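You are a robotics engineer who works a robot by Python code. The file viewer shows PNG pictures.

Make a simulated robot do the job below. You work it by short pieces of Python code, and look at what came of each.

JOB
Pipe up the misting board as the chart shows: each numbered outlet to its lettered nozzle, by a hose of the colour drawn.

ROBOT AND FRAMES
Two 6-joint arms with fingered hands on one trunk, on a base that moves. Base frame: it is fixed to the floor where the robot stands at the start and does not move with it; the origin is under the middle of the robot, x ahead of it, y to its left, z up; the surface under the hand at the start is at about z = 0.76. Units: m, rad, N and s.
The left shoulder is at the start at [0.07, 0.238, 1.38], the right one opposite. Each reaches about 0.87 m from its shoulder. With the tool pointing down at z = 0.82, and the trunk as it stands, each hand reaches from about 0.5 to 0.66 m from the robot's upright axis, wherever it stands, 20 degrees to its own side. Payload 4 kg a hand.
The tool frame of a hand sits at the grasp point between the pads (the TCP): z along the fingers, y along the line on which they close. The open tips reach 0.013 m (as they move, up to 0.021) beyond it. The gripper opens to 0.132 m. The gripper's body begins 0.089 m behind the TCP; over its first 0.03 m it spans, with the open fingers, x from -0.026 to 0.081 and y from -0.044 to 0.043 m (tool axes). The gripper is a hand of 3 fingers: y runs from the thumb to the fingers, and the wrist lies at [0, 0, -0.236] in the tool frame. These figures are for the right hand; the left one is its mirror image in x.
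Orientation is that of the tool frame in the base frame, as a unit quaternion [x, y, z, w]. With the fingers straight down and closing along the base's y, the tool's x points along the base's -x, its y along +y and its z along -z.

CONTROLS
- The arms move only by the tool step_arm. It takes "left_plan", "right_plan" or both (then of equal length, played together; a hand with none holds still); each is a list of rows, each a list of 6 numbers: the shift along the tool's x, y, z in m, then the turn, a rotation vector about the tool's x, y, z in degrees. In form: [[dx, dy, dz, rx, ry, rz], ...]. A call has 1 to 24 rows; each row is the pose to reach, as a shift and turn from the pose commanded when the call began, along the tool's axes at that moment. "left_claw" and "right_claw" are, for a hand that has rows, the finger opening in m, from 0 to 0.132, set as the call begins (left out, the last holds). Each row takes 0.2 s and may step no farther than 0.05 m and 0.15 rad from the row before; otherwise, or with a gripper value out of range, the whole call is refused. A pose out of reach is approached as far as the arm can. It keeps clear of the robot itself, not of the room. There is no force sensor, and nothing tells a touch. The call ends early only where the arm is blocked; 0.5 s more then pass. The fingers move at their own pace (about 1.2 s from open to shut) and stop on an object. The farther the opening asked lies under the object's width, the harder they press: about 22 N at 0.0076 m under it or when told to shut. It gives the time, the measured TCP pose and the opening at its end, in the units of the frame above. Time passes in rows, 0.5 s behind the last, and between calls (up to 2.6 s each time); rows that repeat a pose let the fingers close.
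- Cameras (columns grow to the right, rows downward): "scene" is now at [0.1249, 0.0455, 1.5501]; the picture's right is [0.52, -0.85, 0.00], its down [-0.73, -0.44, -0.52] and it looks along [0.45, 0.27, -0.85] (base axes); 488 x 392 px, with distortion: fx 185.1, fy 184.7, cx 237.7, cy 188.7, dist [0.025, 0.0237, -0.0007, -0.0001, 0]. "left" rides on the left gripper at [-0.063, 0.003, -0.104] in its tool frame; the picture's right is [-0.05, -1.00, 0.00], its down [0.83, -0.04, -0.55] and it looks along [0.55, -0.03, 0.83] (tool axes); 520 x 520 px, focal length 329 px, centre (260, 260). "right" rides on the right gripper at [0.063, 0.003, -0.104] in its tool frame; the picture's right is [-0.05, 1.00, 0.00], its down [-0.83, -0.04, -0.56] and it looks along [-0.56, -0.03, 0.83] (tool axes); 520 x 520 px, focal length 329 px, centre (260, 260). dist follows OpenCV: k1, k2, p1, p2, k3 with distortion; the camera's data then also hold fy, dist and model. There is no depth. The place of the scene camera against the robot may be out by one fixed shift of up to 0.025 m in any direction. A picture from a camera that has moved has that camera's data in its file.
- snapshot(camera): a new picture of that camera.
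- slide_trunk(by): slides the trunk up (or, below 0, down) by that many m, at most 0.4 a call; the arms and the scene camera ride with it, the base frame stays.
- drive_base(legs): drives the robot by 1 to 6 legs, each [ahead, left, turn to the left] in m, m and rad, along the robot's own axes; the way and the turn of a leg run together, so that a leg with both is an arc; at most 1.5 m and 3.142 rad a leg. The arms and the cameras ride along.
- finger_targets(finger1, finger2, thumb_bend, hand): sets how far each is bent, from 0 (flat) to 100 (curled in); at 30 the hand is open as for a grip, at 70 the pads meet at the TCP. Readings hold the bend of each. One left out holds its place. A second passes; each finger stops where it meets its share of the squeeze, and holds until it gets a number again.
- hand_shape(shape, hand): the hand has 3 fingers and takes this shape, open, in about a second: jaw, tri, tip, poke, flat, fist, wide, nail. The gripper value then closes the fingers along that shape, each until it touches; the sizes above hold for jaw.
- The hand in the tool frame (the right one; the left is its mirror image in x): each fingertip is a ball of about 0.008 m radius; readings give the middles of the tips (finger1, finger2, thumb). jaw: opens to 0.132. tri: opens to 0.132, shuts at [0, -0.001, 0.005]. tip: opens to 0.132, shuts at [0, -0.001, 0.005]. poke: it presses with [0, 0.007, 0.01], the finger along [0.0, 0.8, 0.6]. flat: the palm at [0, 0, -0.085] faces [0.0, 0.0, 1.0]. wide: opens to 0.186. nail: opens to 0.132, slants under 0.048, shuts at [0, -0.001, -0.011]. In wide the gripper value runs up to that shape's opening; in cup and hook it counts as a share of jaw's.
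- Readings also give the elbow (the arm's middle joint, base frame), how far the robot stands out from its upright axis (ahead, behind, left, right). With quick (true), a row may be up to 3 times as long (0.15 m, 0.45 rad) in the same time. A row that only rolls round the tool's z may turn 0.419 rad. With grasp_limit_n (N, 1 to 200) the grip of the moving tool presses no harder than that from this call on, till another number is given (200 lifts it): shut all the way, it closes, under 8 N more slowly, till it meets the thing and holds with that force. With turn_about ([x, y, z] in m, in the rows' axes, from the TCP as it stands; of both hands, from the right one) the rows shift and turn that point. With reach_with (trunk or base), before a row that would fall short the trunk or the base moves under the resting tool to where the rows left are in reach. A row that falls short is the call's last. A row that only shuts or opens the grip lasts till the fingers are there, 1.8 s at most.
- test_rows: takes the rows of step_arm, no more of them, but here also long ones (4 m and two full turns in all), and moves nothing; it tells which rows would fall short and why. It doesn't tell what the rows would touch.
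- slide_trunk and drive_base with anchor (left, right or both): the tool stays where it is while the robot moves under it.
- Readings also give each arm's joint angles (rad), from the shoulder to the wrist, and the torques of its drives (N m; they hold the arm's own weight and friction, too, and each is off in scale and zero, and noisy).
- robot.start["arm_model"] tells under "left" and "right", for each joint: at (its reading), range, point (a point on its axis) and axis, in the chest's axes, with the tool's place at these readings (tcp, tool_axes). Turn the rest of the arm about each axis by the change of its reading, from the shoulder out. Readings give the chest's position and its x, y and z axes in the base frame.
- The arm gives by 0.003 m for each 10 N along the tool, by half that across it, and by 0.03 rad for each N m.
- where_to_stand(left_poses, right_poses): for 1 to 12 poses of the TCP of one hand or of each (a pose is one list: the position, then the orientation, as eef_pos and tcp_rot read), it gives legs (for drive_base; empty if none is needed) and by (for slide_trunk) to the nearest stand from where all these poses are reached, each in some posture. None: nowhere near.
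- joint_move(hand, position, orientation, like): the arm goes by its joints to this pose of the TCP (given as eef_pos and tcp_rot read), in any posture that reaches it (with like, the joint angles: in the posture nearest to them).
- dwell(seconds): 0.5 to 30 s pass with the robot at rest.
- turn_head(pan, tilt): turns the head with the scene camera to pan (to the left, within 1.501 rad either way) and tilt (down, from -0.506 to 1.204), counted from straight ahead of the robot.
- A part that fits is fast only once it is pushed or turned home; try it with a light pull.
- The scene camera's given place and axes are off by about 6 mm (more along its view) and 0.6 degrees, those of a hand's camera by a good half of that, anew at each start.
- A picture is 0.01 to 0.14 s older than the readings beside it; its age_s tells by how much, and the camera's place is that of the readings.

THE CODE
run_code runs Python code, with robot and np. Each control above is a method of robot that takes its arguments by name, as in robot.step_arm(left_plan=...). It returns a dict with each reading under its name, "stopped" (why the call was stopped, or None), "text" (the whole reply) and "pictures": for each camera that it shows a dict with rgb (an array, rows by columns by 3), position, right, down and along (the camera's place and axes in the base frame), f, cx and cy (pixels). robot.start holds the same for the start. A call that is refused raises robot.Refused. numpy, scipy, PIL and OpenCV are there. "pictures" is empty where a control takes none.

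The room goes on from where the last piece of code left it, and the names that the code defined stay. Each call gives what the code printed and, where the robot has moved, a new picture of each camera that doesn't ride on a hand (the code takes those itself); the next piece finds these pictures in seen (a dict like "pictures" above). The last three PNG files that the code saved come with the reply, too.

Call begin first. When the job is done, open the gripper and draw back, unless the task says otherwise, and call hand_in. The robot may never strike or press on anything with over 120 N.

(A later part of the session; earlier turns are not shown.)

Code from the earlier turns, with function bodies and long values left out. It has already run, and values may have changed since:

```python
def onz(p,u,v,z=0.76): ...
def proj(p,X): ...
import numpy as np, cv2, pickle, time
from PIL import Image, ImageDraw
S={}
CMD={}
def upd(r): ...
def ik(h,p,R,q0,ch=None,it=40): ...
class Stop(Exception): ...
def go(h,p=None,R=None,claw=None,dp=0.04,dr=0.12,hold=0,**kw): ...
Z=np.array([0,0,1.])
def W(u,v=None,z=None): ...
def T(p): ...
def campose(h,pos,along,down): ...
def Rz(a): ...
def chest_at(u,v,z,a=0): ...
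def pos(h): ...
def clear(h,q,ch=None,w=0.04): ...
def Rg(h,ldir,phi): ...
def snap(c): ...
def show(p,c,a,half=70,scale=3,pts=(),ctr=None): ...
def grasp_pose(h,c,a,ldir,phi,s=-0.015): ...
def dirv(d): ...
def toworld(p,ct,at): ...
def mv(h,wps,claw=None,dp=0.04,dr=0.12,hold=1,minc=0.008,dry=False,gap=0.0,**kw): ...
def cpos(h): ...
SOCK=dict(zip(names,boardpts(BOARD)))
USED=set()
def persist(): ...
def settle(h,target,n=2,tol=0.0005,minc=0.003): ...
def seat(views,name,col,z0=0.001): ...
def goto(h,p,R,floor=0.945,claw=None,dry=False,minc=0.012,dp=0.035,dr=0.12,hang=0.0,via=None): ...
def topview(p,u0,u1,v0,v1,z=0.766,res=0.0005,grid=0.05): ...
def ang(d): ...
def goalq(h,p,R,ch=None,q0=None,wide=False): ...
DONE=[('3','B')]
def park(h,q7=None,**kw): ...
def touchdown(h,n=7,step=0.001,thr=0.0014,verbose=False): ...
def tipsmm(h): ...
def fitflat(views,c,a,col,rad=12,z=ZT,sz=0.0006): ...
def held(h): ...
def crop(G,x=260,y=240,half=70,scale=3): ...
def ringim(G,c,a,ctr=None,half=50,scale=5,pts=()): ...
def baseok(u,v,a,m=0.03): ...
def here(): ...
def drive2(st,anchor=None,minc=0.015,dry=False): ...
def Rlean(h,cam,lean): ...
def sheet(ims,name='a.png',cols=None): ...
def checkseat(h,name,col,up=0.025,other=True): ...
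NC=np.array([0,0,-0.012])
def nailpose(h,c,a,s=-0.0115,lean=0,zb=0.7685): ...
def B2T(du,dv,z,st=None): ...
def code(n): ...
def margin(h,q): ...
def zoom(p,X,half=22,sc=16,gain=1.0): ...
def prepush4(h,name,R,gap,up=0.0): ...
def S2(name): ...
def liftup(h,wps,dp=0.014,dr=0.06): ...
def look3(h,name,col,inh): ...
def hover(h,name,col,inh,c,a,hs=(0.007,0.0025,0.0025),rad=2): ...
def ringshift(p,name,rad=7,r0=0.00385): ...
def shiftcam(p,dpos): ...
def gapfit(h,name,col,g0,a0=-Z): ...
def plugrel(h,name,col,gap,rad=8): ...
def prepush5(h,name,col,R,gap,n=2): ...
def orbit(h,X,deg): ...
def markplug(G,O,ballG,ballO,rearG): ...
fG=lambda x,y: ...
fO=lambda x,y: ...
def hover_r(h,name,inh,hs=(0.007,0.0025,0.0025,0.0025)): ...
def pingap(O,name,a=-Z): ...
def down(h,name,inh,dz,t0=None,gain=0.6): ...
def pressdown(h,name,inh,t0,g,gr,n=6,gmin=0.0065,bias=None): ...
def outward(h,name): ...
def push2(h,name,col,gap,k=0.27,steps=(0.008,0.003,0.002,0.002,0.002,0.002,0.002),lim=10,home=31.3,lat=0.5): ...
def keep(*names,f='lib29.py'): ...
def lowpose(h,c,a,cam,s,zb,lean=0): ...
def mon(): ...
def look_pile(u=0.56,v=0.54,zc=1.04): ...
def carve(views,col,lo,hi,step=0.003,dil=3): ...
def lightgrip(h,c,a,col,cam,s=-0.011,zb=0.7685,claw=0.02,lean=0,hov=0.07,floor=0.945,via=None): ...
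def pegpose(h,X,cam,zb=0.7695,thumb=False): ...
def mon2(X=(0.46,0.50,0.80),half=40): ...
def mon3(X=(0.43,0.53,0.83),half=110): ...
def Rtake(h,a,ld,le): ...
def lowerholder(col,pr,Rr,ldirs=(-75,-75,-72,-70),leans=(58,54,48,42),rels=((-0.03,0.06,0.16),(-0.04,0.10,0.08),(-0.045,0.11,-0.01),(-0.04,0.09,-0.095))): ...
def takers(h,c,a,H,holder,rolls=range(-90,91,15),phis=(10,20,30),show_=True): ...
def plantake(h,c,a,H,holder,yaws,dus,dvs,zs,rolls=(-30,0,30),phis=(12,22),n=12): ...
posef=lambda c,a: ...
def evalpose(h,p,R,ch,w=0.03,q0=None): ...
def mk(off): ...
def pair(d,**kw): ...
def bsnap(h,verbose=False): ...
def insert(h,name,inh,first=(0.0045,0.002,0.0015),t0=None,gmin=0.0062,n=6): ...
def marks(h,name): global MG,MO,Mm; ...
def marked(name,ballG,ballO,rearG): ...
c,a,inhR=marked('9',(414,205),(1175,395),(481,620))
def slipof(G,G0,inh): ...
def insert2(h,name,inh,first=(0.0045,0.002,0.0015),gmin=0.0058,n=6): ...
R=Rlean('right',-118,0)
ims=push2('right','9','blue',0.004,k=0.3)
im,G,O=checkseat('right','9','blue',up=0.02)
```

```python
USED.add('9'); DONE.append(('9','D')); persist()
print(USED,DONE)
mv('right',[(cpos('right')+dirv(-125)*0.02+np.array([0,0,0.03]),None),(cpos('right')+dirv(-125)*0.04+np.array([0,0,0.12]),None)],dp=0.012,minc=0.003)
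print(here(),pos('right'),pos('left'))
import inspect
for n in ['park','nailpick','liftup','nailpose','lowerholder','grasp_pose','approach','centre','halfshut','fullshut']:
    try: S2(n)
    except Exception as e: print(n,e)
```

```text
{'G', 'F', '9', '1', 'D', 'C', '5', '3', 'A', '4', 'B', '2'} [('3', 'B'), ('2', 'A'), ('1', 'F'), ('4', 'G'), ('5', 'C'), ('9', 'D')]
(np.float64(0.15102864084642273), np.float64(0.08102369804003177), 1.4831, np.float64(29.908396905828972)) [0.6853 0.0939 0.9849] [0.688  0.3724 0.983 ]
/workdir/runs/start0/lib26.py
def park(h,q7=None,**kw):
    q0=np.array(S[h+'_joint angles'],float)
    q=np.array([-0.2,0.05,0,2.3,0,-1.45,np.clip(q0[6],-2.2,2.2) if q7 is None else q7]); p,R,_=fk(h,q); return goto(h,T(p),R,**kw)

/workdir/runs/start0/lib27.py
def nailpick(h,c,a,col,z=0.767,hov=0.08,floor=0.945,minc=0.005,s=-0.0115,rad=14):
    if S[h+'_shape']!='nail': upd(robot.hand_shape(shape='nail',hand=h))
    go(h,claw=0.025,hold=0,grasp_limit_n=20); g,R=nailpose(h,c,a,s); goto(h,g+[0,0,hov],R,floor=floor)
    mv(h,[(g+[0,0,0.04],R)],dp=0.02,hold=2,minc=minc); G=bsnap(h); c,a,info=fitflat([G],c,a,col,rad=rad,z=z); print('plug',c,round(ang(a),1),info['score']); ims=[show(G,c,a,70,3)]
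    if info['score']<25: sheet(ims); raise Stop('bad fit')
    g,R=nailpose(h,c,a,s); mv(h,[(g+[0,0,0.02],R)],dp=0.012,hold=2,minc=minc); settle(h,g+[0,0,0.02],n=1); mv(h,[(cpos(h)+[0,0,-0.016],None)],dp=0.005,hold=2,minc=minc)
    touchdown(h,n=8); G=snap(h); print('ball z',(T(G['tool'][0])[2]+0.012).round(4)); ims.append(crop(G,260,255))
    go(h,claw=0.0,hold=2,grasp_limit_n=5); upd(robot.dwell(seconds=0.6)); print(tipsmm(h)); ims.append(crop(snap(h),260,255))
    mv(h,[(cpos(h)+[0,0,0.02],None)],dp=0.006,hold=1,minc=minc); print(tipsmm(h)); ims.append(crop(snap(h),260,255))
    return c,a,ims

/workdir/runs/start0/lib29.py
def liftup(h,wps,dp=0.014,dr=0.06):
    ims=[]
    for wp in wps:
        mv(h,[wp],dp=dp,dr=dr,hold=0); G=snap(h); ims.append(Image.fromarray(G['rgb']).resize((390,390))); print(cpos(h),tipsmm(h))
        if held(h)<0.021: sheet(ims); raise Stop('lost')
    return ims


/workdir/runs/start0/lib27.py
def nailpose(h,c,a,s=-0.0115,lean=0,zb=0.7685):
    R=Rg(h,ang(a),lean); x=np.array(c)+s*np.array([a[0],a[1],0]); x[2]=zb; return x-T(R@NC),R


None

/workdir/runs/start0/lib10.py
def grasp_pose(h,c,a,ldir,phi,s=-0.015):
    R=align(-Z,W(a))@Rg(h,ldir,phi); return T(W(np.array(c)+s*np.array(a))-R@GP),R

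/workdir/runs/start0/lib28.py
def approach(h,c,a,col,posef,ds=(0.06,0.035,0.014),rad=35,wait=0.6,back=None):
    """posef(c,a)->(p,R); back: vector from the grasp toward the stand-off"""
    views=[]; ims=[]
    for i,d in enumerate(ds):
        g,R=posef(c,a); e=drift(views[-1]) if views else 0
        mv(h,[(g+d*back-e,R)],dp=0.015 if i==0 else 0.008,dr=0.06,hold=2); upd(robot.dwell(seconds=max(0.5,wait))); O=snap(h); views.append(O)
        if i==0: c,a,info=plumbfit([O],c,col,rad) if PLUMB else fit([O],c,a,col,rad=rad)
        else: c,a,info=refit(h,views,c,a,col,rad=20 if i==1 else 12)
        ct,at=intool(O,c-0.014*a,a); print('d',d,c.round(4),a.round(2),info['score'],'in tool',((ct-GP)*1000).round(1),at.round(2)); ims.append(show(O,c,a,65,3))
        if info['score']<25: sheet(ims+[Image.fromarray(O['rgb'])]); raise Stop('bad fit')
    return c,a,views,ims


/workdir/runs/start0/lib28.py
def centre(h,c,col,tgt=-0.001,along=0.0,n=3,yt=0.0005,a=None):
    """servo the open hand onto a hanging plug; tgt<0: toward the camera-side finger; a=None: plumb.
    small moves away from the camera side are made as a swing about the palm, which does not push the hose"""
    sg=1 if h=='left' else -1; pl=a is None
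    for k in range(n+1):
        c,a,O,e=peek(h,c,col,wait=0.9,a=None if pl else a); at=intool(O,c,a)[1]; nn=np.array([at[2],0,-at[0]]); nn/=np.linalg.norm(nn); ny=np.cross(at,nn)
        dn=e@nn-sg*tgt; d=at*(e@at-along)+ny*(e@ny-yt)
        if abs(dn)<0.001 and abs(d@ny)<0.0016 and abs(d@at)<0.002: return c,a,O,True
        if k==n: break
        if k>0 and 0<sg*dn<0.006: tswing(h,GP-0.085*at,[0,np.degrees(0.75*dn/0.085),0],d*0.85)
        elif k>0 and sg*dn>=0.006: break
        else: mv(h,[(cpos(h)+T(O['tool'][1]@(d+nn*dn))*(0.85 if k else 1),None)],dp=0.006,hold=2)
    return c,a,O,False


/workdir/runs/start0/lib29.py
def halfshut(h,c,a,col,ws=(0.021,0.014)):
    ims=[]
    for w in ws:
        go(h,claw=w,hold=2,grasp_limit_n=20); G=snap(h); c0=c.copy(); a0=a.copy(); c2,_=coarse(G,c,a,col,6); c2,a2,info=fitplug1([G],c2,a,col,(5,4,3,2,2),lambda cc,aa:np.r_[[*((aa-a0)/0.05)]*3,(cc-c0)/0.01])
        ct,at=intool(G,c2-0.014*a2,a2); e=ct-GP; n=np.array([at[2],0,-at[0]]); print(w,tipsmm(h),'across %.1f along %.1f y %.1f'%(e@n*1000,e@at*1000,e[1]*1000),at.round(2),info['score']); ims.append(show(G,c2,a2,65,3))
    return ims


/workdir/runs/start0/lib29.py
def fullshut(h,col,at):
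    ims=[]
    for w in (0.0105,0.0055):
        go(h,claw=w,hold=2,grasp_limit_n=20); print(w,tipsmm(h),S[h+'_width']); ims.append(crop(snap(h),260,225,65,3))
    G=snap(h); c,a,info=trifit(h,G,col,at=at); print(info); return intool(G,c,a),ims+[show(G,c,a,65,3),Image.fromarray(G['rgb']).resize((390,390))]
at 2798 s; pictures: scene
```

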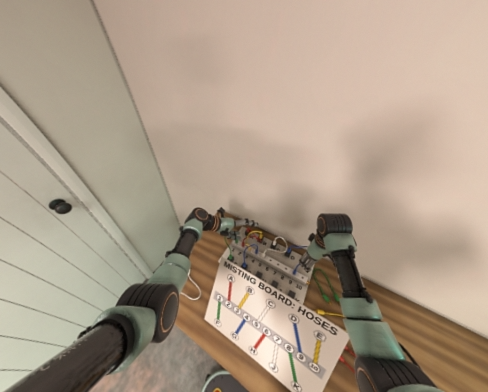

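```python
import os,glob
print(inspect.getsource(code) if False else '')
fs=sorted(glob.glob('/workdir/runs/start0/*'))
print(len(fs)); print([os.path.basename(f) for f in fs if not f.endswith('.png')][-60:])
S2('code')
```

```text
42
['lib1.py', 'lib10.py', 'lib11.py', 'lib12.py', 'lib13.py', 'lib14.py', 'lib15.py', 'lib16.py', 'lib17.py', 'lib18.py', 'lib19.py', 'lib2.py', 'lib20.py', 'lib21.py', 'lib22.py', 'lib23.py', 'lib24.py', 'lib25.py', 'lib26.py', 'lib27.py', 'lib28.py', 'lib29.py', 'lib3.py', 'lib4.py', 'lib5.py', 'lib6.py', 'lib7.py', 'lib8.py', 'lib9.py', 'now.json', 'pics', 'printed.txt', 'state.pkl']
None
at 2798 s; pictures: none, as the robot has not moved
```

```python
park('left'); park('right',q7=-1.8)
print(here(),cpos('left'),cpos('right'),S['left_joint angles'],S['right_joint angles'])
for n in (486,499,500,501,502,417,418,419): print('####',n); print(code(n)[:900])
```

```text
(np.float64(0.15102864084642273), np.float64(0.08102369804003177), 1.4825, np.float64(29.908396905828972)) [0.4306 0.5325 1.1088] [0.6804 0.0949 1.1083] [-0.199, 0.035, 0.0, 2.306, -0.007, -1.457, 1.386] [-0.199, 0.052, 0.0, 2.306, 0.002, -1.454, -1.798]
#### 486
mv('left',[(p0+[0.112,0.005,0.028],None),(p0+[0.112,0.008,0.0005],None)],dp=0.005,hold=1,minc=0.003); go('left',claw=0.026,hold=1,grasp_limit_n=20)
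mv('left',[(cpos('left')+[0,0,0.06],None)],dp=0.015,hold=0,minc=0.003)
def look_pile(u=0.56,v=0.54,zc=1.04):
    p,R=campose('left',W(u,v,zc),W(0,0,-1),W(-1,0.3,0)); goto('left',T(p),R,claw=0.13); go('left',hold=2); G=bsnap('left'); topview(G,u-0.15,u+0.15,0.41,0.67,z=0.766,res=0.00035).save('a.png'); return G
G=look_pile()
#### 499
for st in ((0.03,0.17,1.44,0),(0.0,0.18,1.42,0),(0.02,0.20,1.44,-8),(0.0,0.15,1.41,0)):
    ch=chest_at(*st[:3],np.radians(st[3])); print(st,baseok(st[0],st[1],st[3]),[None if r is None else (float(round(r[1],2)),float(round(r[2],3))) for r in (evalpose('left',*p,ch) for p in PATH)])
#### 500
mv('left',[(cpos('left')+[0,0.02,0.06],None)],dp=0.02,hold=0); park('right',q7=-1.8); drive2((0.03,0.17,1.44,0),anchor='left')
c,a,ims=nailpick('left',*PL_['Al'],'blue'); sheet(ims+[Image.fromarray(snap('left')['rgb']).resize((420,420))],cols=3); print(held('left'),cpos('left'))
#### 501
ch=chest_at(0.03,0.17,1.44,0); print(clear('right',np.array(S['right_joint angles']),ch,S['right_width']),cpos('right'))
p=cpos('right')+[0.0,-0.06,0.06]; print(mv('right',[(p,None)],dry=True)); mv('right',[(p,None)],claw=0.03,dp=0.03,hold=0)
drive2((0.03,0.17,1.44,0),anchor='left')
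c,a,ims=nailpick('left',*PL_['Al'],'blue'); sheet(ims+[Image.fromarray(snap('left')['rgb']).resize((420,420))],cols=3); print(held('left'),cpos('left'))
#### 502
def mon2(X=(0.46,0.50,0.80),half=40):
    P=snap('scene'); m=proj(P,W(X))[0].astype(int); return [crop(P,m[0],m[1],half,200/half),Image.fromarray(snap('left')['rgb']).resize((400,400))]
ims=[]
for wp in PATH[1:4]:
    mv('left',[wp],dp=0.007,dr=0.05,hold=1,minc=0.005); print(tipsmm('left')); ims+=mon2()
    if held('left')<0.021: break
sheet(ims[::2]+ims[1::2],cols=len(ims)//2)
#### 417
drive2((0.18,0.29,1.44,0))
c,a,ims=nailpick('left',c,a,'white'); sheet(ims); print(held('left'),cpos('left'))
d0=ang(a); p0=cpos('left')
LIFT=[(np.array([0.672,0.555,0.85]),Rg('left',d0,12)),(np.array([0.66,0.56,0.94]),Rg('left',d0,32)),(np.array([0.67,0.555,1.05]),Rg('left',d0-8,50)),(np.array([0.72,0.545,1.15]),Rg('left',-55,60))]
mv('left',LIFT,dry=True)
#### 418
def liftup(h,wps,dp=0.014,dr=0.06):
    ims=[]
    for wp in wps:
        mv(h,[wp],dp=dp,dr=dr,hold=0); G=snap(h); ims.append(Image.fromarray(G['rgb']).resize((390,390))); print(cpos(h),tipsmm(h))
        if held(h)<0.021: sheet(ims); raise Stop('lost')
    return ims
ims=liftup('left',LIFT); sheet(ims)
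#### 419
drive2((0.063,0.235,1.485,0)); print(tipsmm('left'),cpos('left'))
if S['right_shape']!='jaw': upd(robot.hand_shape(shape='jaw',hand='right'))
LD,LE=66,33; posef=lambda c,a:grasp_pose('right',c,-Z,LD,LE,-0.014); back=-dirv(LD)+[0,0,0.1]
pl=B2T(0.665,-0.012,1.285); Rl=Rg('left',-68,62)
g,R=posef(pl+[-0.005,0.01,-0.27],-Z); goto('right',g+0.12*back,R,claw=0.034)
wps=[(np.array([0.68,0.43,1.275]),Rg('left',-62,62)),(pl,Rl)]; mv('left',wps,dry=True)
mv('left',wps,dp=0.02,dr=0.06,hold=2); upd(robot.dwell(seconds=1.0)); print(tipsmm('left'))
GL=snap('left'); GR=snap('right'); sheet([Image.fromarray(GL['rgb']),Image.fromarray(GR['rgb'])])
at 2803 s; pictures: scene
```

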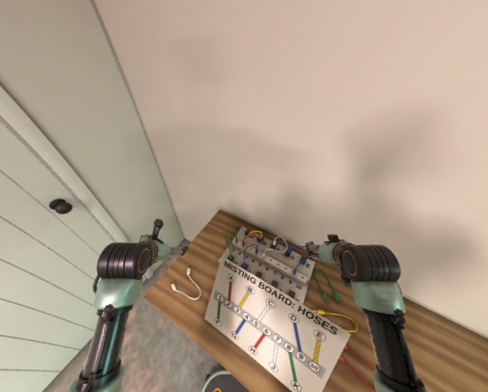

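```python
drive2((0.12,0.13,1.485,0))
def look_right(u=0.62,v=-0.10,zc=1.06,dn=(-1,-0.3,0)):
    p,R=campose('right',W(u,v,zc),W(0,0,-1),W(*dn)); goto('right',T(p),R,claw=0.13); go('right',hold=2); G=bsnap('right'); topview(G,u-0.17,u+0.17,v-0.17,v+0.19,z=0.766,res=0.0004).save('a.png'); return G
G=look_right(); Image.fromarray(G['rgb']).save('b.png')
```

```text
at [0.122 0.137 1.482 0.057]
at 2816 s; pictures: scene, a.png, b.png
```

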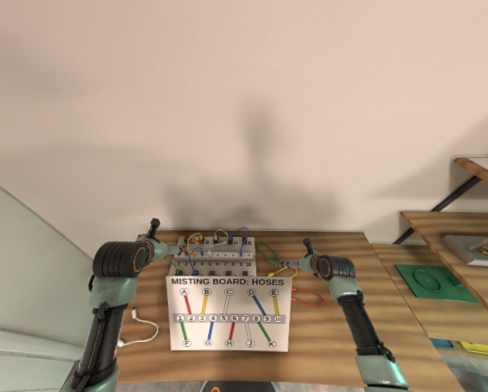

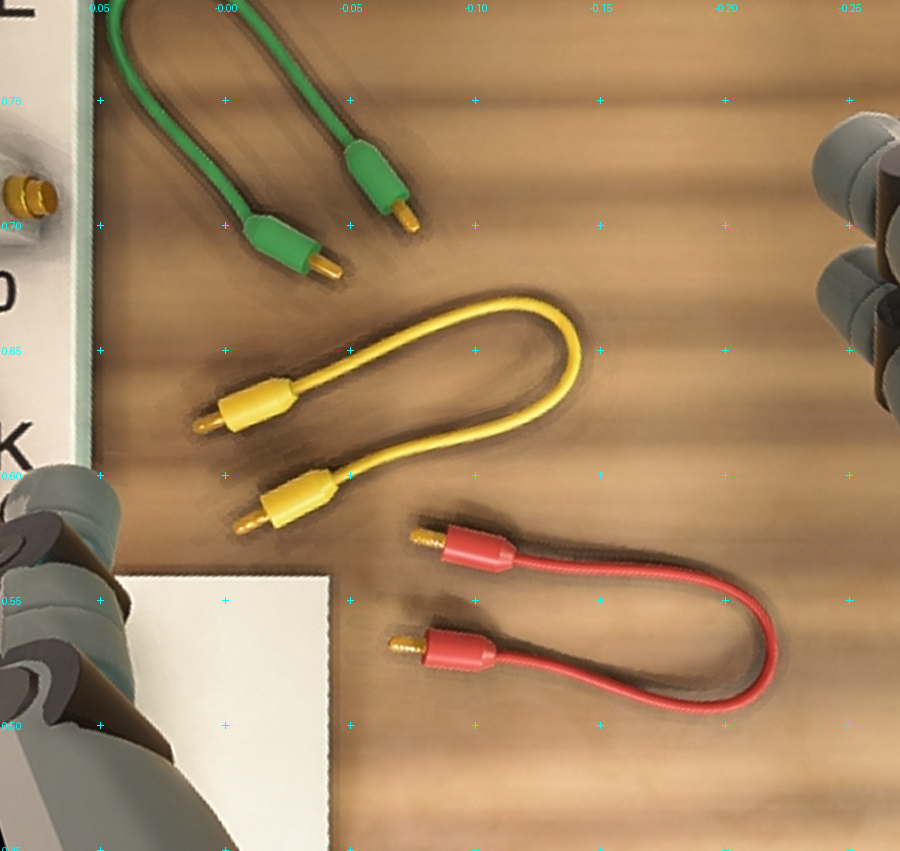

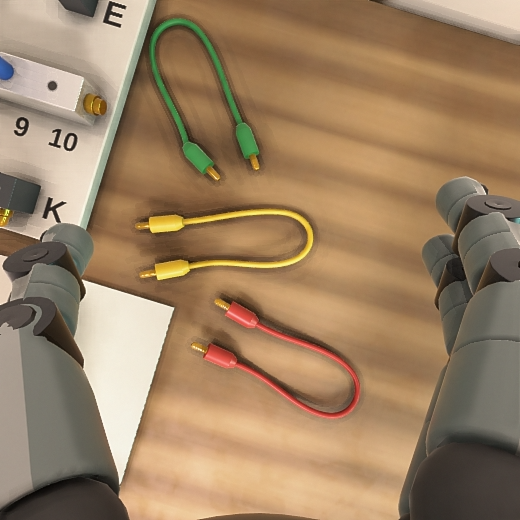

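```python
PL_={}
for k,c0,d,col in (('Y1',(0.6245,-0.001),107,'yellow'),('Y2',(0.585,-0.017),114,'yellow'),('R1',(0.573,-0.087),82,'red'),('R2',(0.531,-0.080),86,'red'),('G1',(0.686,-0.035),-118,'green'),('G2',(0.709,-0.068),-148,'green')):
    c,a,info=fitflat([G],[*c0,0.767],dirv(d),col,rad=3,z=0.767); PL_[k]=(c,a); print(k,c,round(ang(a)),info['score'])
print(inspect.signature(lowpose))
c,a=PL_['Y1']
for st in ((0.12,0.137,1.482,0),(0.15,0.13,1.44,0),(0.18,0.13,1.44,0),(0.18,0.10,1.44,0),(0.18,0.15,1.42,0)):
    ch=chest_at(*st[:3],np.radians(st[3])); ps=[lowpose('right',c,a,107,-0.011,0.7685,0),lowpose('right',c+[0.07,-0.16,0],dirv(70),70,-0.011,0.7685,0),nailpose('right',c+[0.07,-0.16,0],dirv(65))]
    print(st,baseok(st[0],st[1],st[3]),[None if r is None else (float(round(r[1],2)),float(round(r[2],3)),r[3],float(r[0][6].round(2))) for r in (evalpose('right',*p,ch) for p in ps)])
```

```text
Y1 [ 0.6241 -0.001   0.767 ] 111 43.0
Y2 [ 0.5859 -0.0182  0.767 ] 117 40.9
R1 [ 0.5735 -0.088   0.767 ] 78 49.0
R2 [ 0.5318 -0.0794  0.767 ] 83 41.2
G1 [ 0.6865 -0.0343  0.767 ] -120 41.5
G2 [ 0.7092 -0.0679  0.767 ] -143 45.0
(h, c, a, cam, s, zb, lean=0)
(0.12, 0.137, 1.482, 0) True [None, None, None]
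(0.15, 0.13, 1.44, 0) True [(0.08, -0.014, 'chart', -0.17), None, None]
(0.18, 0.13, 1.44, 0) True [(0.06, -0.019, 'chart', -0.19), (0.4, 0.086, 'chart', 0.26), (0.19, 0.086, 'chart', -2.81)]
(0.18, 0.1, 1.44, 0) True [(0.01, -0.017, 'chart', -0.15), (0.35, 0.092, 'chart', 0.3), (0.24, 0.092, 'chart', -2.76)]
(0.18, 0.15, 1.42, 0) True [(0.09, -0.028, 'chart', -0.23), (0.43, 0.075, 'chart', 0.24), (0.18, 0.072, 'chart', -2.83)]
at 2816 s; pictures: none, as the robot has not moved
```

```python
c,a=PL_['Y1']; out=[]
ps=[lowpose('right',c,a,111,-0.011,0.7685,0),lowpose('right',c+[0.06,-0.16,0],dirv(70),70,-0.011,0.7685,0),nailpose('right',c+[0.06,-0.16,0],dirv(70)),nailpose('right',c+[0.0,-0.08,0],dirv(111))]
for an in (0,25,45):
  for u in (0.12,0.16,0.20):
    for v in (0.03,-0.05,-0.13,-0.22):
      if not baseok(u,v,an): continue
      for z in (1.44,):
        ch=chest_at(u,v,z,np.radians(an)); rs=[evalpose('right',*p,ch) for p in ps]
        if rs[0] is not None: print((u,v,z,an),[None if r is None else (float(round(r[1],2)),float(round(r[2],3)),float(r[0][6].round(2))) for r in rs])
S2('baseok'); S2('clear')
```

```text
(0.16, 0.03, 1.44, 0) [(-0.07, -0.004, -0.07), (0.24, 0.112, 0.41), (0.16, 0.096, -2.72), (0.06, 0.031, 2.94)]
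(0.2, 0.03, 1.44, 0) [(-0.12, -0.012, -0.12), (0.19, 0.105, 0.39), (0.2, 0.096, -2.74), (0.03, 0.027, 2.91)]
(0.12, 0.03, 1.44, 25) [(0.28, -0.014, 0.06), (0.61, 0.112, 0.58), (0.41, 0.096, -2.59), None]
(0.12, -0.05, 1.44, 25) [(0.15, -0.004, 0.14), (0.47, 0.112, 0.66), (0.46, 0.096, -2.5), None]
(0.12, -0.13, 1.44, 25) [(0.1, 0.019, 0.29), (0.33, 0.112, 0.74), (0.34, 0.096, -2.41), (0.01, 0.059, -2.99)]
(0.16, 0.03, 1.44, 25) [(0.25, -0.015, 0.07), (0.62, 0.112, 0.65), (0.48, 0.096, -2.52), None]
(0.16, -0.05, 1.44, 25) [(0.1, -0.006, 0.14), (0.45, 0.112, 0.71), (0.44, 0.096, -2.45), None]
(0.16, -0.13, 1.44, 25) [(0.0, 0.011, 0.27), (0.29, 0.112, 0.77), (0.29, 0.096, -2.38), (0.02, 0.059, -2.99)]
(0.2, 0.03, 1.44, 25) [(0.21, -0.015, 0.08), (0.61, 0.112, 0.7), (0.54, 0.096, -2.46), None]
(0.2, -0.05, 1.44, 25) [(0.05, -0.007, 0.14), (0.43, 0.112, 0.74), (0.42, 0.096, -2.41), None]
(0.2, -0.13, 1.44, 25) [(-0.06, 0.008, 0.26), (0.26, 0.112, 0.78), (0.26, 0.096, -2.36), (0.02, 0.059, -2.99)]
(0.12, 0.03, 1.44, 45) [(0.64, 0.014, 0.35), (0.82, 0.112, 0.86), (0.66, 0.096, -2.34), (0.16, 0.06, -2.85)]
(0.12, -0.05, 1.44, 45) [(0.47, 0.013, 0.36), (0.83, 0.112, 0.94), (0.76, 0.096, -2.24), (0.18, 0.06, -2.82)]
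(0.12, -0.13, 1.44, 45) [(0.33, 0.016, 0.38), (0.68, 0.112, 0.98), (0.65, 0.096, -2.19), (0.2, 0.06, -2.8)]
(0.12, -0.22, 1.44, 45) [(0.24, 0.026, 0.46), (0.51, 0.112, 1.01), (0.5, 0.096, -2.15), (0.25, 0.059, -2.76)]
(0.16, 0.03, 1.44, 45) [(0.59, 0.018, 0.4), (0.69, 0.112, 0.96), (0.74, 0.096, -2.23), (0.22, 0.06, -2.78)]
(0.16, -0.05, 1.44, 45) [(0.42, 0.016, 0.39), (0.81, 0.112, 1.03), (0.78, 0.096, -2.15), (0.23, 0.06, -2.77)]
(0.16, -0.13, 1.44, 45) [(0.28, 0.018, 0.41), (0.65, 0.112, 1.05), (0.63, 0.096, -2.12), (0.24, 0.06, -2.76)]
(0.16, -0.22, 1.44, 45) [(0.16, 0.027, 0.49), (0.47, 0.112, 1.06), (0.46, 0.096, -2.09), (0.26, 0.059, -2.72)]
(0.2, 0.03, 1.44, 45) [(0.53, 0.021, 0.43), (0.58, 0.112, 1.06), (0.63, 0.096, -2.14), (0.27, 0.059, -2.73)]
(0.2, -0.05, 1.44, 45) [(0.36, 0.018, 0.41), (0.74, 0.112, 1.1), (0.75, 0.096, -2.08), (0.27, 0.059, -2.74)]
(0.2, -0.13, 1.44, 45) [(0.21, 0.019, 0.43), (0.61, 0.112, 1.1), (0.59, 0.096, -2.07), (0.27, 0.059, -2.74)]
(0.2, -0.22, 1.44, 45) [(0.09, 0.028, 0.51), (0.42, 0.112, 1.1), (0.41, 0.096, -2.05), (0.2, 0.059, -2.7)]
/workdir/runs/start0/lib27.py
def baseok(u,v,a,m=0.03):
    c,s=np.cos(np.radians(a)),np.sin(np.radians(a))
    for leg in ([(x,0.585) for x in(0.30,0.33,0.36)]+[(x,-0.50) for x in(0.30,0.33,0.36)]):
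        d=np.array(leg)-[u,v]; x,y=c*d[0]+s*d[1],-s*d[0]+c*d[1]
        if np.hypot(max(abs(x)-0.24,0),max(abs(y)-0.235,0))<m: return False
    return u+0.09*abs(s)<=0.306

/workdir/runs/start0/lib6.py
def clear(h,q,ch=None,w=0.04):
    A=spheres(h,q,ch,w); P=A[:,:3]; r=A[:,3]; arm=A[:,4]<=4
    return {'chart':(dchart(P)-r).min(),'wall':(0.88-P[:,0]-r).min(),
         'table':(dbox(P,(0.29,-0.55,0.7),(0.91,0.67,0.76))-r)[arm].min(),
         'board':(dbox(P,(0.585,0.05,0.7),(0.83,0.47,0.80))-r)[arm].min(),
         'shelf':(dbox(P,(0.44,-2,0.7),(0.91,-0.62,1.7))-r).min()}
at 2816 s; pictures: none, as the robot has not moved
```

```python
go('right',claw=0.02,hold=0,grasp_limit_n=20); park('right',q7=0.3)
drive2((0.125,-0.10,1.45,45))
c,a=PL_['Y1']; g,R=lowpose('right',c,a,111,-0.011,0.7685,0); r=evalpose('right',g,R,chest_at(*here()[:3],np.radians(here()[3])),0.02); print(r)
goto('right',g+[0.01,-0.02,0.12],R); go('right',hold=2); G=bsnap('right'); print(G['holes']); c,a,info=fitflat([G],c,a,'yellow',rad=20,z=0.767); print(c,ang(a),info['score']); sheet([Image.fromarray(G['rgb']),show(G,c,a,65,4)])
```

```text
at [ 0.123 -0.101  1.453 45.378]
(array([ 0.1021,  0.1207,  0.    ,  1.1345,  0.1259, -1.2415,  0.372 ]), np.float64(0.3776931658993533), np.float64(0.01558119510529106), 'chart')
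[]
[ 0.6255 -0.0006  0.767 ] 112.4184337917565 65.9
at 2831 s; pictures: scene, a.png
```

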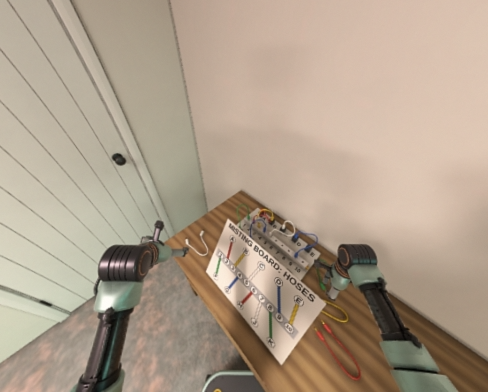

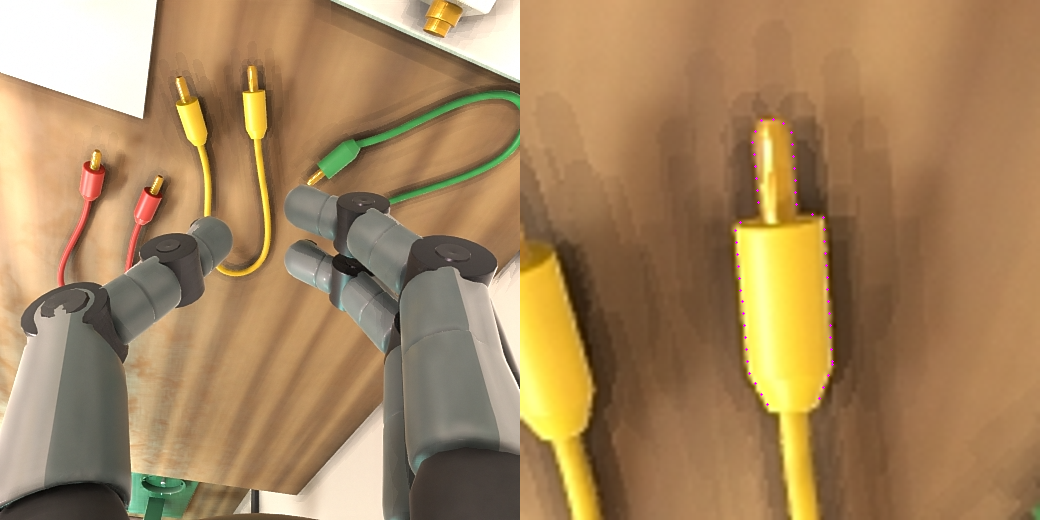

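```python
c,a,ims=lightgrip('right',c,a,'yellow',112,s=-0.011,claw=0.02,hov=0.06); sheet(ims); print(cpos('right'))
```

```text
[ 0.6241 -0.0002  0.767 ] 112 83.1
[0.6233 0.0012 0.767 ] 112 86.4
[[12.1, 12.0, 4.8], [-12.2, 11.8, 5.1], [0.0, -14.9, 3.5]]
[ 0.6274 -0.0077  0.7742]
at 2838 s; pictures: scene, a.png
```

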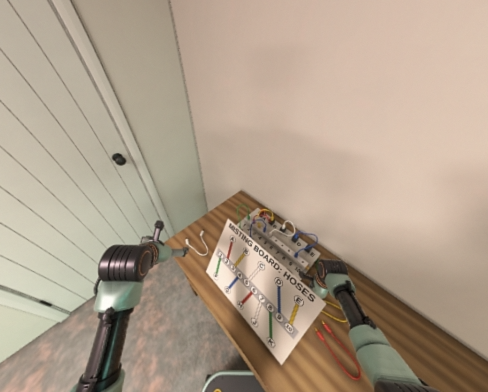

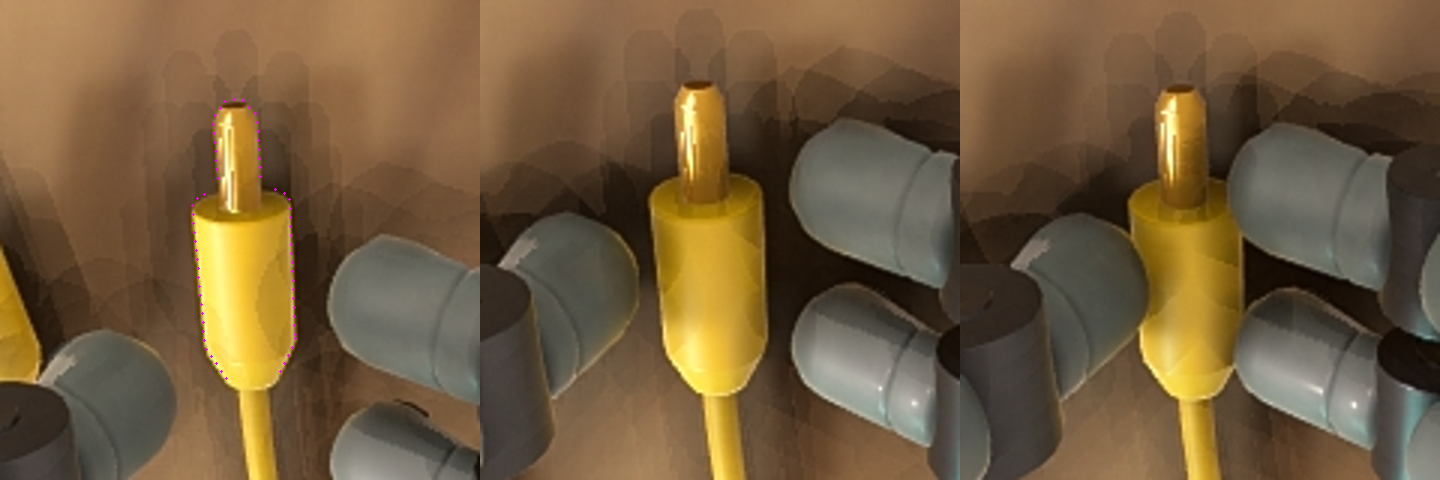

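```python
p=cpos('right'); R=CMD['right'][1]
mv('right',[(p+[0,0,0.003],None),(p+[0.026,-0.07,0.003],R),(p+[0.045,-0.115,0.003],Rz(-4)@R),(p+[0.062,-0.14,0.003],Rz(-10)@R),(p+[0.062,-0.14,0.0005],Rz(-10)@R)],dp=0.010,dr=0.08,hold=0,minc=0.004); print(tipsmm('right')); G0=snap('right')
go('right',claw=0.028,hold=1,grasp_limit_n=20); mv('right',[(cpos('right')+[0,0,0.03],None),(cpos('right')+[-0.01,0.0,0.13],None)],dp=0.02,hold=2,minc=0.004,claw=0.028); G=snap('right')
c2,a2,info=fitflat([G],c+[0.06,-0.14,0],Rz(-10)@a,'yellow',rad=25,z=0.767); print(c2,ang(a2),info['score']); sheet([Image.fromarray(G0['rgb']),Image.fromarray(G['rgb']),show(G,c2,a2,65,4)])
```

```text
[[12.1, 12.0, 4.8], [-12.2, 11.8, 5.1], [-0.3, -14.0, 3.4]]
[ 0.6889 -0.14    0.767 ] 92.08927475377541 53.3
at 2846 s; pictures: scene, a.png
```

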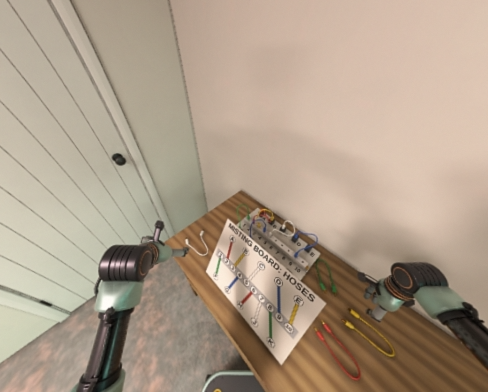

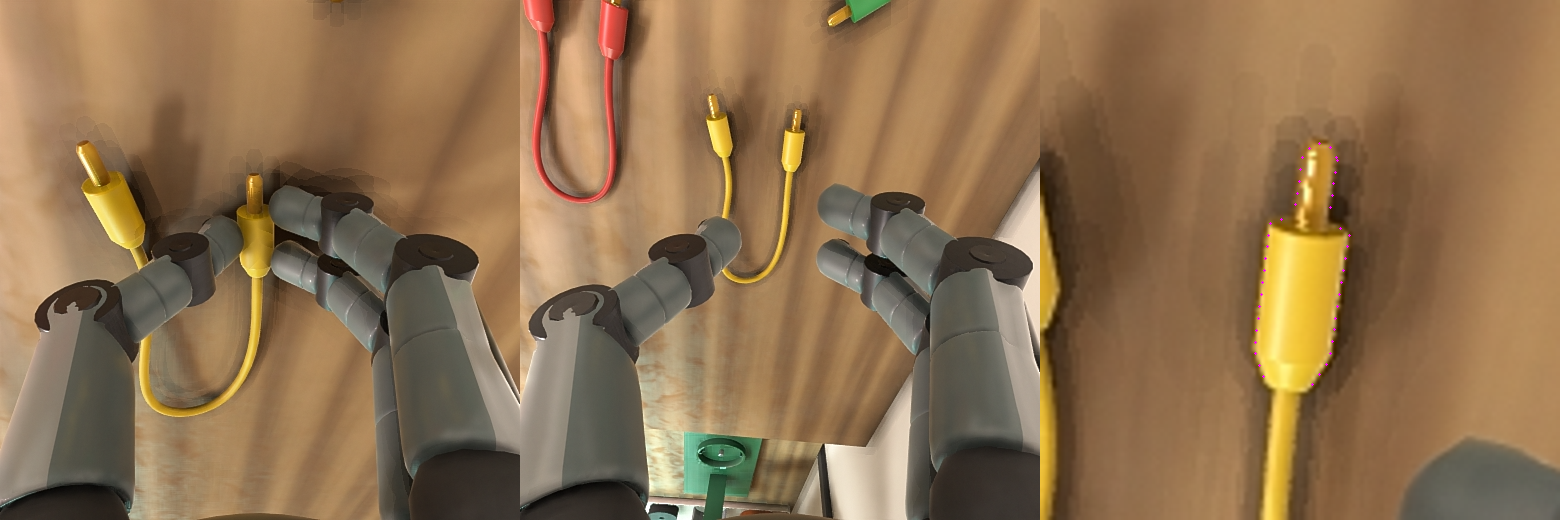

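```python
c1,a1=c2,a2; X=T(onz(G,716-520,115,0.767)); cY2,aY2,info=fitflat([G],X,dirv(112),'yellow',rad=5,z=0.767); print(cY2,ang(aY2),info['score'],np.linalg.norm((cY2-0.012*aY2)-(c1-0.012*a1)))
upd(robot.hand_shape(shape='nail',hand='right')); go('right',claw=0.025,hold=2,grasp_limit_n=20); G=snap('right'); print(tipsmm('right'),NC); P=snap('scene'); m=proj(P,W(cpos('right')))[0].astype(int)
sheet([Image.fromarray(G['rgb']).resize((780,780)),crop(P,m[0],m[1],39,10)])
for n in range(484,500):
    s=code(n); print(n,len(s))
```

```text
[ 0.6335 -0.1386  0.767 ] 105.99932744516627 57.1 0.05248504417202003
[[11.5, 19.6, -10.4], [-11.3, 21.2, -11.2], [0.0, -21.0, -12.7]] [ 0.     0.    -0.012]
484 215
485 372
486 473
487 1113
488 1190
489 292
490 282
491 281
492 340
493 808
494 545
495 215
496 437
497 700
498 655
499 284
at 2850 s; pictures: scene, a.png
```

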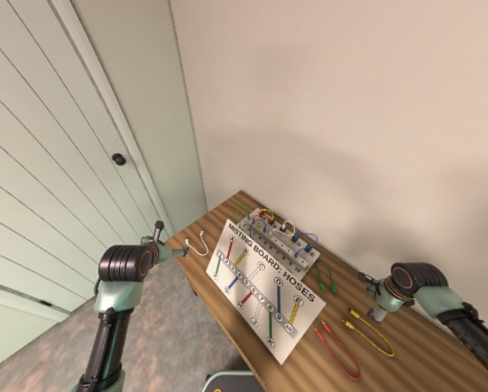

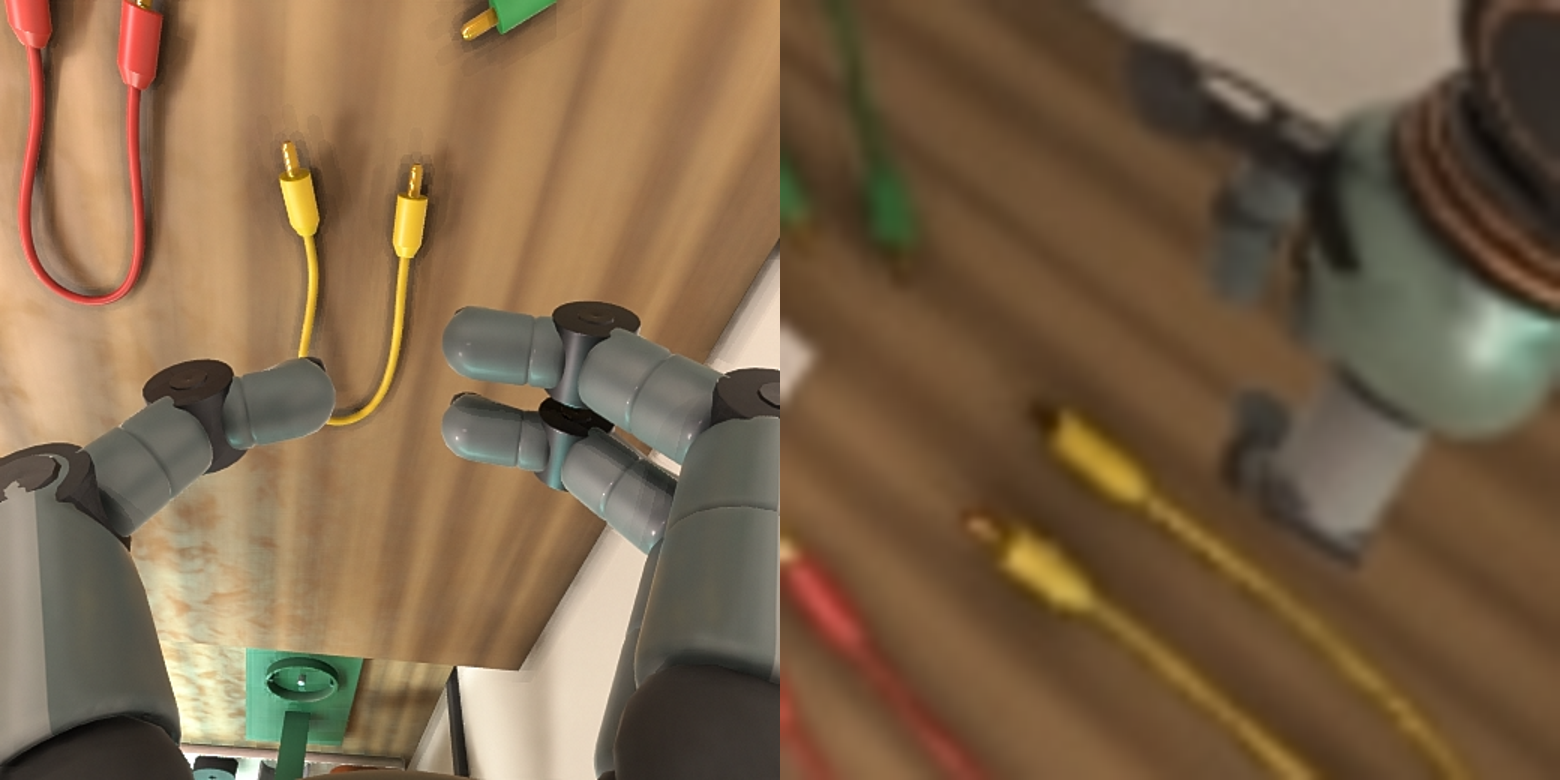

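```python
def nailpick2(h,c,a,col,z=0.767,hov=0.08,floor=0.945,minc=0.005,s=-0.0115,rad=14,w=0.025,dy=0.0):
    if S[h+'_shape']!='nail': upd(robot.hand_shape(shape='nail',hand=h))
    def np_(c,a):
        g,R=nailpose(h,c,a,s); return g+dy*T(R[:,1]),R
    go(h,claw=w,hold=0,grasp_limit_n=20); g,R=np_(c,a); goto(h,g+[0,0,hov],R,floor=floor)
    mv(h,[(g+[0,0,0.04],R)],dp=0.02,hold=2,minc=minc); G=bsnap(h); c,a,info=fitflat([G],c,a,col,rad=rad,z=z); print('plug',c,round(ang(a),1),info['score']); ims=[show(G,c,a,70,3)]
    if info['score']<25: sheet(ims); raise Stop('bad fit')
    g,R=np_(c,a); mv(h,[(g+[0,0,0.02],R)],dp=0.012,hold=2,minc=minc); settle(h,g+[0,0,0.02],n=1); mv(h,[(cpos(h)+[0,0,-0.016],None)],dp=0.005,hold=2,minc=minc)
    touchdown(h,n=8); G=snap(h); print('ball z',(T(G['tool'][0])[2]+0.012).round(4)); ims.append(crop(G,260,255,130,1.6))
    go(h,claw=0.0,hold=2,grasp_limit_n=5); upd(robot.dwell(seconds=0.6)); print(tipsmm(h)); ims.append(crop(snap(h),260,255))
    mv(h,[(cpos(h)+[0,0,0.02],None)],dp=0.006,hold=1,minc=minc); print(tipsmm(h)); ims.append(crop(snap(h),260,255))
    return c,a,ims
print(goalq('right',*(lambda g,R:(W(g+[0,0,0.08]),R))(*nailpose('right',c1,a1))))
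c,a,ims=nailpick2('right',c1,a1,'yellow',w=0.024,dy=0.002); sheet(ims); print(held('right'),cpos('right'),S['right_joint angles'])
```

```text
[-0.1301  0.5245  0.      1.4428  0.535  -1.3306 -2.4562]
plug [ 0.6884 -0.1399  0.767 ] 92.9 81.3
ball z 0.7695
[[12.1, 12.2, -10.9], [-13.0, 11.7, -11.5], [0.2, -14.7, -12.8]]
[[12.1, 12.2, -10.9], [-13.0, 11.7, -11.5], [0.2, -14.7, -12.8]]
0.0269 [ 0.6865 -0.1482  0.7781] [-0.054, 0.431, 0.0, 1.197, 0.463, -1.178, -2.567]
at 2868 s; pictures: scene, a.png
```

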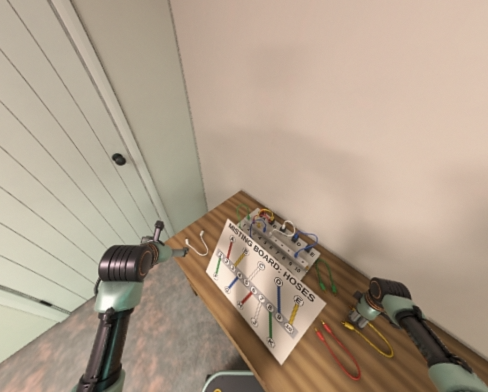

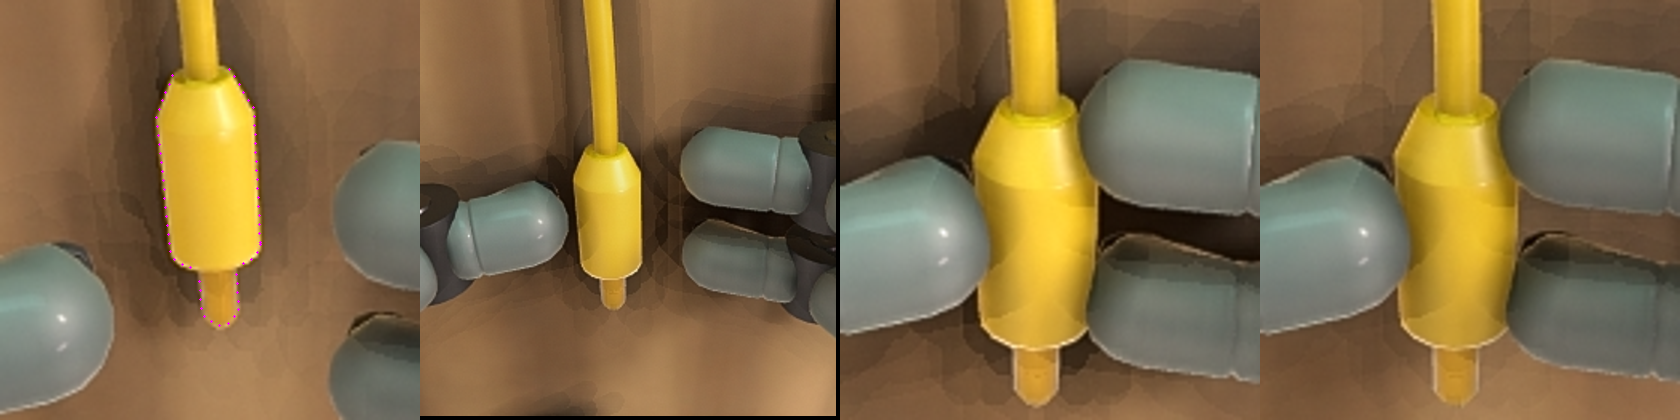

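```python
d0=ang(a)
LIFT=[(np.array([0.682,-0.16,0.85]),Rg('right',d0,12)),(np.array([0.675,-0.17,0.94]),Rg('right',d0,32)),(np.array([0.675,-0.17,1.04]),Rg('right',d0,48)),(np.array([0.69,-0.15,1.14]),Rg('right',d0,58))]
if mv('right',LIFT,dry=True):
    ims=liftup('right',LIFT); sheet(ims)
```

```text
right err 0.2063 margin 0.00 clear 0.090 shelf armgap 0.355 q [-0.94  1.66  0.    1.64  2.86 -0.55 -3.  ]
at 2868 s; pictures: none, as the robot has not moved
```

```python
def chain(h,seq,w=0.01):
    q=np.array(S[h+'_joint angles'],float)
    for st,p in seq:
        ch=chest_at(*st[:3],np.radians(st[3])); q,er=ik(h,W(p[0]),p[1],q,ch); cl=clear(h,q,ch,w); k=min(cl,key=cl.get)
        print(np.round(st,3),baseok(st[0],st[1],st[3]),np.round(p[0],3),'err %.3f marg %.2f'%(er,margin(h,q)),k,round(cl[k],3),q.round(2))
s0=tuple(here()); s1=(0.12,-0.05,1.47,25); s2=(0.09,-0.04,1.485,8); s3=(0.063,-0.04,1.485,0)
LIFT=[(np.array([0.682,-0.16,0.85]),Rg('right',84,12)),(np.array([0.68,-0.17,0.92]),Rg('right',72,26)),(np.array([0.68,-0.17,1.02]),Rg('right',64,42)),(np.array([0.69,-0.13,1.14]),Rg('right',62,56)),(np.array([0.713,-0.06,1.275]),Rg('right',68,60))]
chain('right',[(s0,LIFT[0]),(s1,LIFT[0]),(s1,LIFT[1]),(s2,LIFT[1]),(s2,LIFT[2]),(s3,LIFT[2]),(s3,LIFT[3]),(s3,LIFT[4])])
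```

```text
[ 0.123 -0.101  1.452 45.378] True [ 0.682 -0.16   0.85 ] err 0.000 marg 0.67 wall 0.137 [-0.3   0.69  0.    1.53  0.85 -1.08 -2.34]
[ 0.12 -0.05  1.47 25.  ] True [ 0.682 -0.16   0.85 ] err 0.000 marg 0.25 wall 0.137 [ 0.13  0.31  0.    1.22  0.51 -1.29 -2.76]
[ 0.12 -0.05  1.47 25.  ] True [ 0.68 -0.17  0.92] err 0.000 marg 0.50 wall 0.147 [-0.08  0.53  0.    1.54  0.89 -1.17 -2.5 ]
[ 0.09  -0.04   1.485  8.   ] True [ 0.68 -0.17  0.92] err 0.000 marg 0.16 wall 0.147 [ 0.37  0.13  0.    1.07  0.56 -1.29 -2.84]
[ 0.09  -0.04   1.485  8.   ] True [ 0.68 -0.17  1.02] err 0.000 marg 0.37 wall 0.156 [ 0.21  0.27  0.    1.47  0.9  -1.29 -2.63]
[ 0.063 -0.04   1.485  0.   ] True [ 0.68 -0.17  1.02] err 0.000 marg 0.22 wall 0.156 [ 0.44  0.07  0.    1.18  0.74 -1.33 -2.78]
[ 0.063 -0.04   1.485  0.   ] True [ 0.69 -0.13  1.14] err 0.000 marg 0.34 wall 0.152 [ 0.42  0.06  0.    1.46  0.91 -1.37 -2.61]
[ 0.063 -0.04   1.485  0.   ] True [ 0.713 -0.06   1.275] err 0.000 marg 0.27 wall 0.123 [ 0.67 -0.08  0.    1.45  0.86 -1.55 -2.48]
at 2868 s; pictures: none, as the robot has not moved
```

```python
ims=liftup('right',LIFT[:1]); drive2(s1,anchor='right'); ims+=liftup('right',LIFT[1:2]); drive2((0.095,-0.04,1.485,12),anchor='right'); ims+=liftup('right',LIFT[2:3]); sheet(ims)
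```

```text
[ 0.682 -0.16   0.85 ] [[12.1, 12.2, -10.9], [-12.4, 11.2, -11.8], [0.2, -14.7, -12.8]]
at [ 0.125 -0.05   1.469 24.408]
[ 0.68 -0.17  0.92] [[12.0, 11.7, -10.6], [-12.4, 11.2, -11.8], [0.1, -14.7, -11.2]]
at [ 0.1   -0.04   1.483 12.147]
[ 0.68 -0.17  1.02] [[12.4, 10.9, -11.5], [-11.7, 11.2, -11.2], [0.0, -16.0, -12.1]]
at 2888 s; pictures: scene, a.png
```

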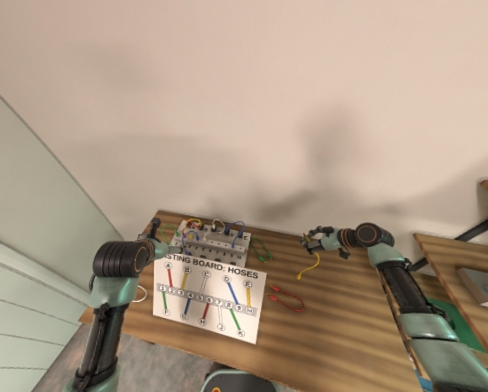

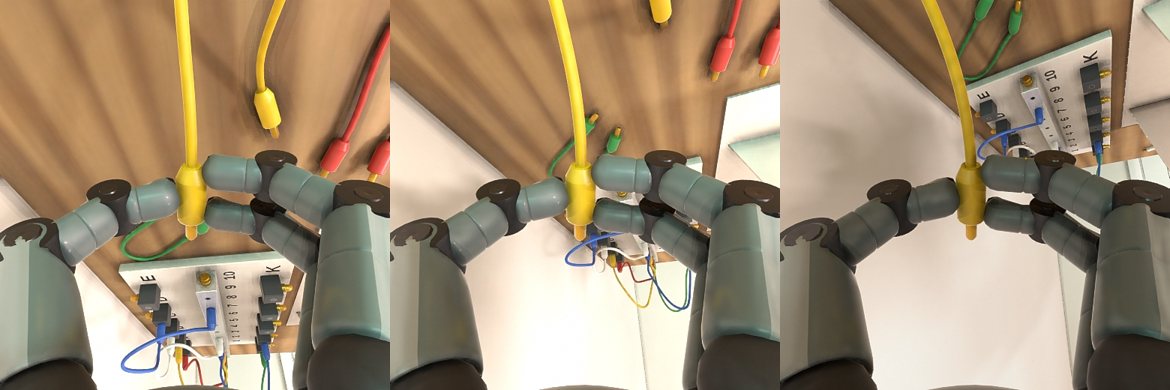

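```python
ims=liftup('right',LIFT[3:4]); drive2((0.063,-0.06,1.485,0),anchor='right'); 
ph=B2T(0.65,-0.02,1.275); Rh=Rg('right',68,60); ims+=liftup('right',[(ph,Rh)])
LD,LE=-70,30; posef=lambda c,a:grasp_pose('left',c,-Z,LD,LE,-0.014); back=-dirv(LD)+[0,0,0.1]
g,R=posef(ph+[-0.01,0.0,-0.235],-Z); print(g); park('left',q7=-2.0,dry=True); print(goalq('left',W(g+0.12*back),R),S['left_joint angles'])
goto('left',g+0.12*back,R,claw=0.034); go('left',hold=2); upd(robot.dwell(seconds=1.5)); GL=snap('left'); GR=snap('right'); print(tipsmm('right')); sheet([Image.fromarray(GL['rgb']),Image.fromarray(GR['rgb'])])
```

```text
[ 0.69 -0.13  1.14] [[12.4, 10.9, -11.5], [-11.7, 11.2, -11.2], [0.0, -16.0, -12.1]]
at [ 0.061 -0.059  1.484  0.458]
[ 0.7112 -0.0735  1.275 ] [[12.4, 10.9, -11.5], [-12.2, 11.2, -9.2], [0.0, -16.0, -12.1]]
[ 0.7023 -0.0706  1.0581]
ok [-0.2   0.05  0.    2.3  -0.   -1.45 -2.  ] [0.0528 0.2734 0.1833 0.3077]
[ 0.491  -0.0582  0.      1.3597  0.4357 -1.6404 -2.6945] [-0.199, 0.042, 0.0, 2.321, -0.002, -1.473, 1.389]
[[12.4, 10.9, -11.5], [-12.4, 10.9, -11.8], [0.0, -16.0, -12.1]]
at 2909 s; pictures: scene, a.png
```

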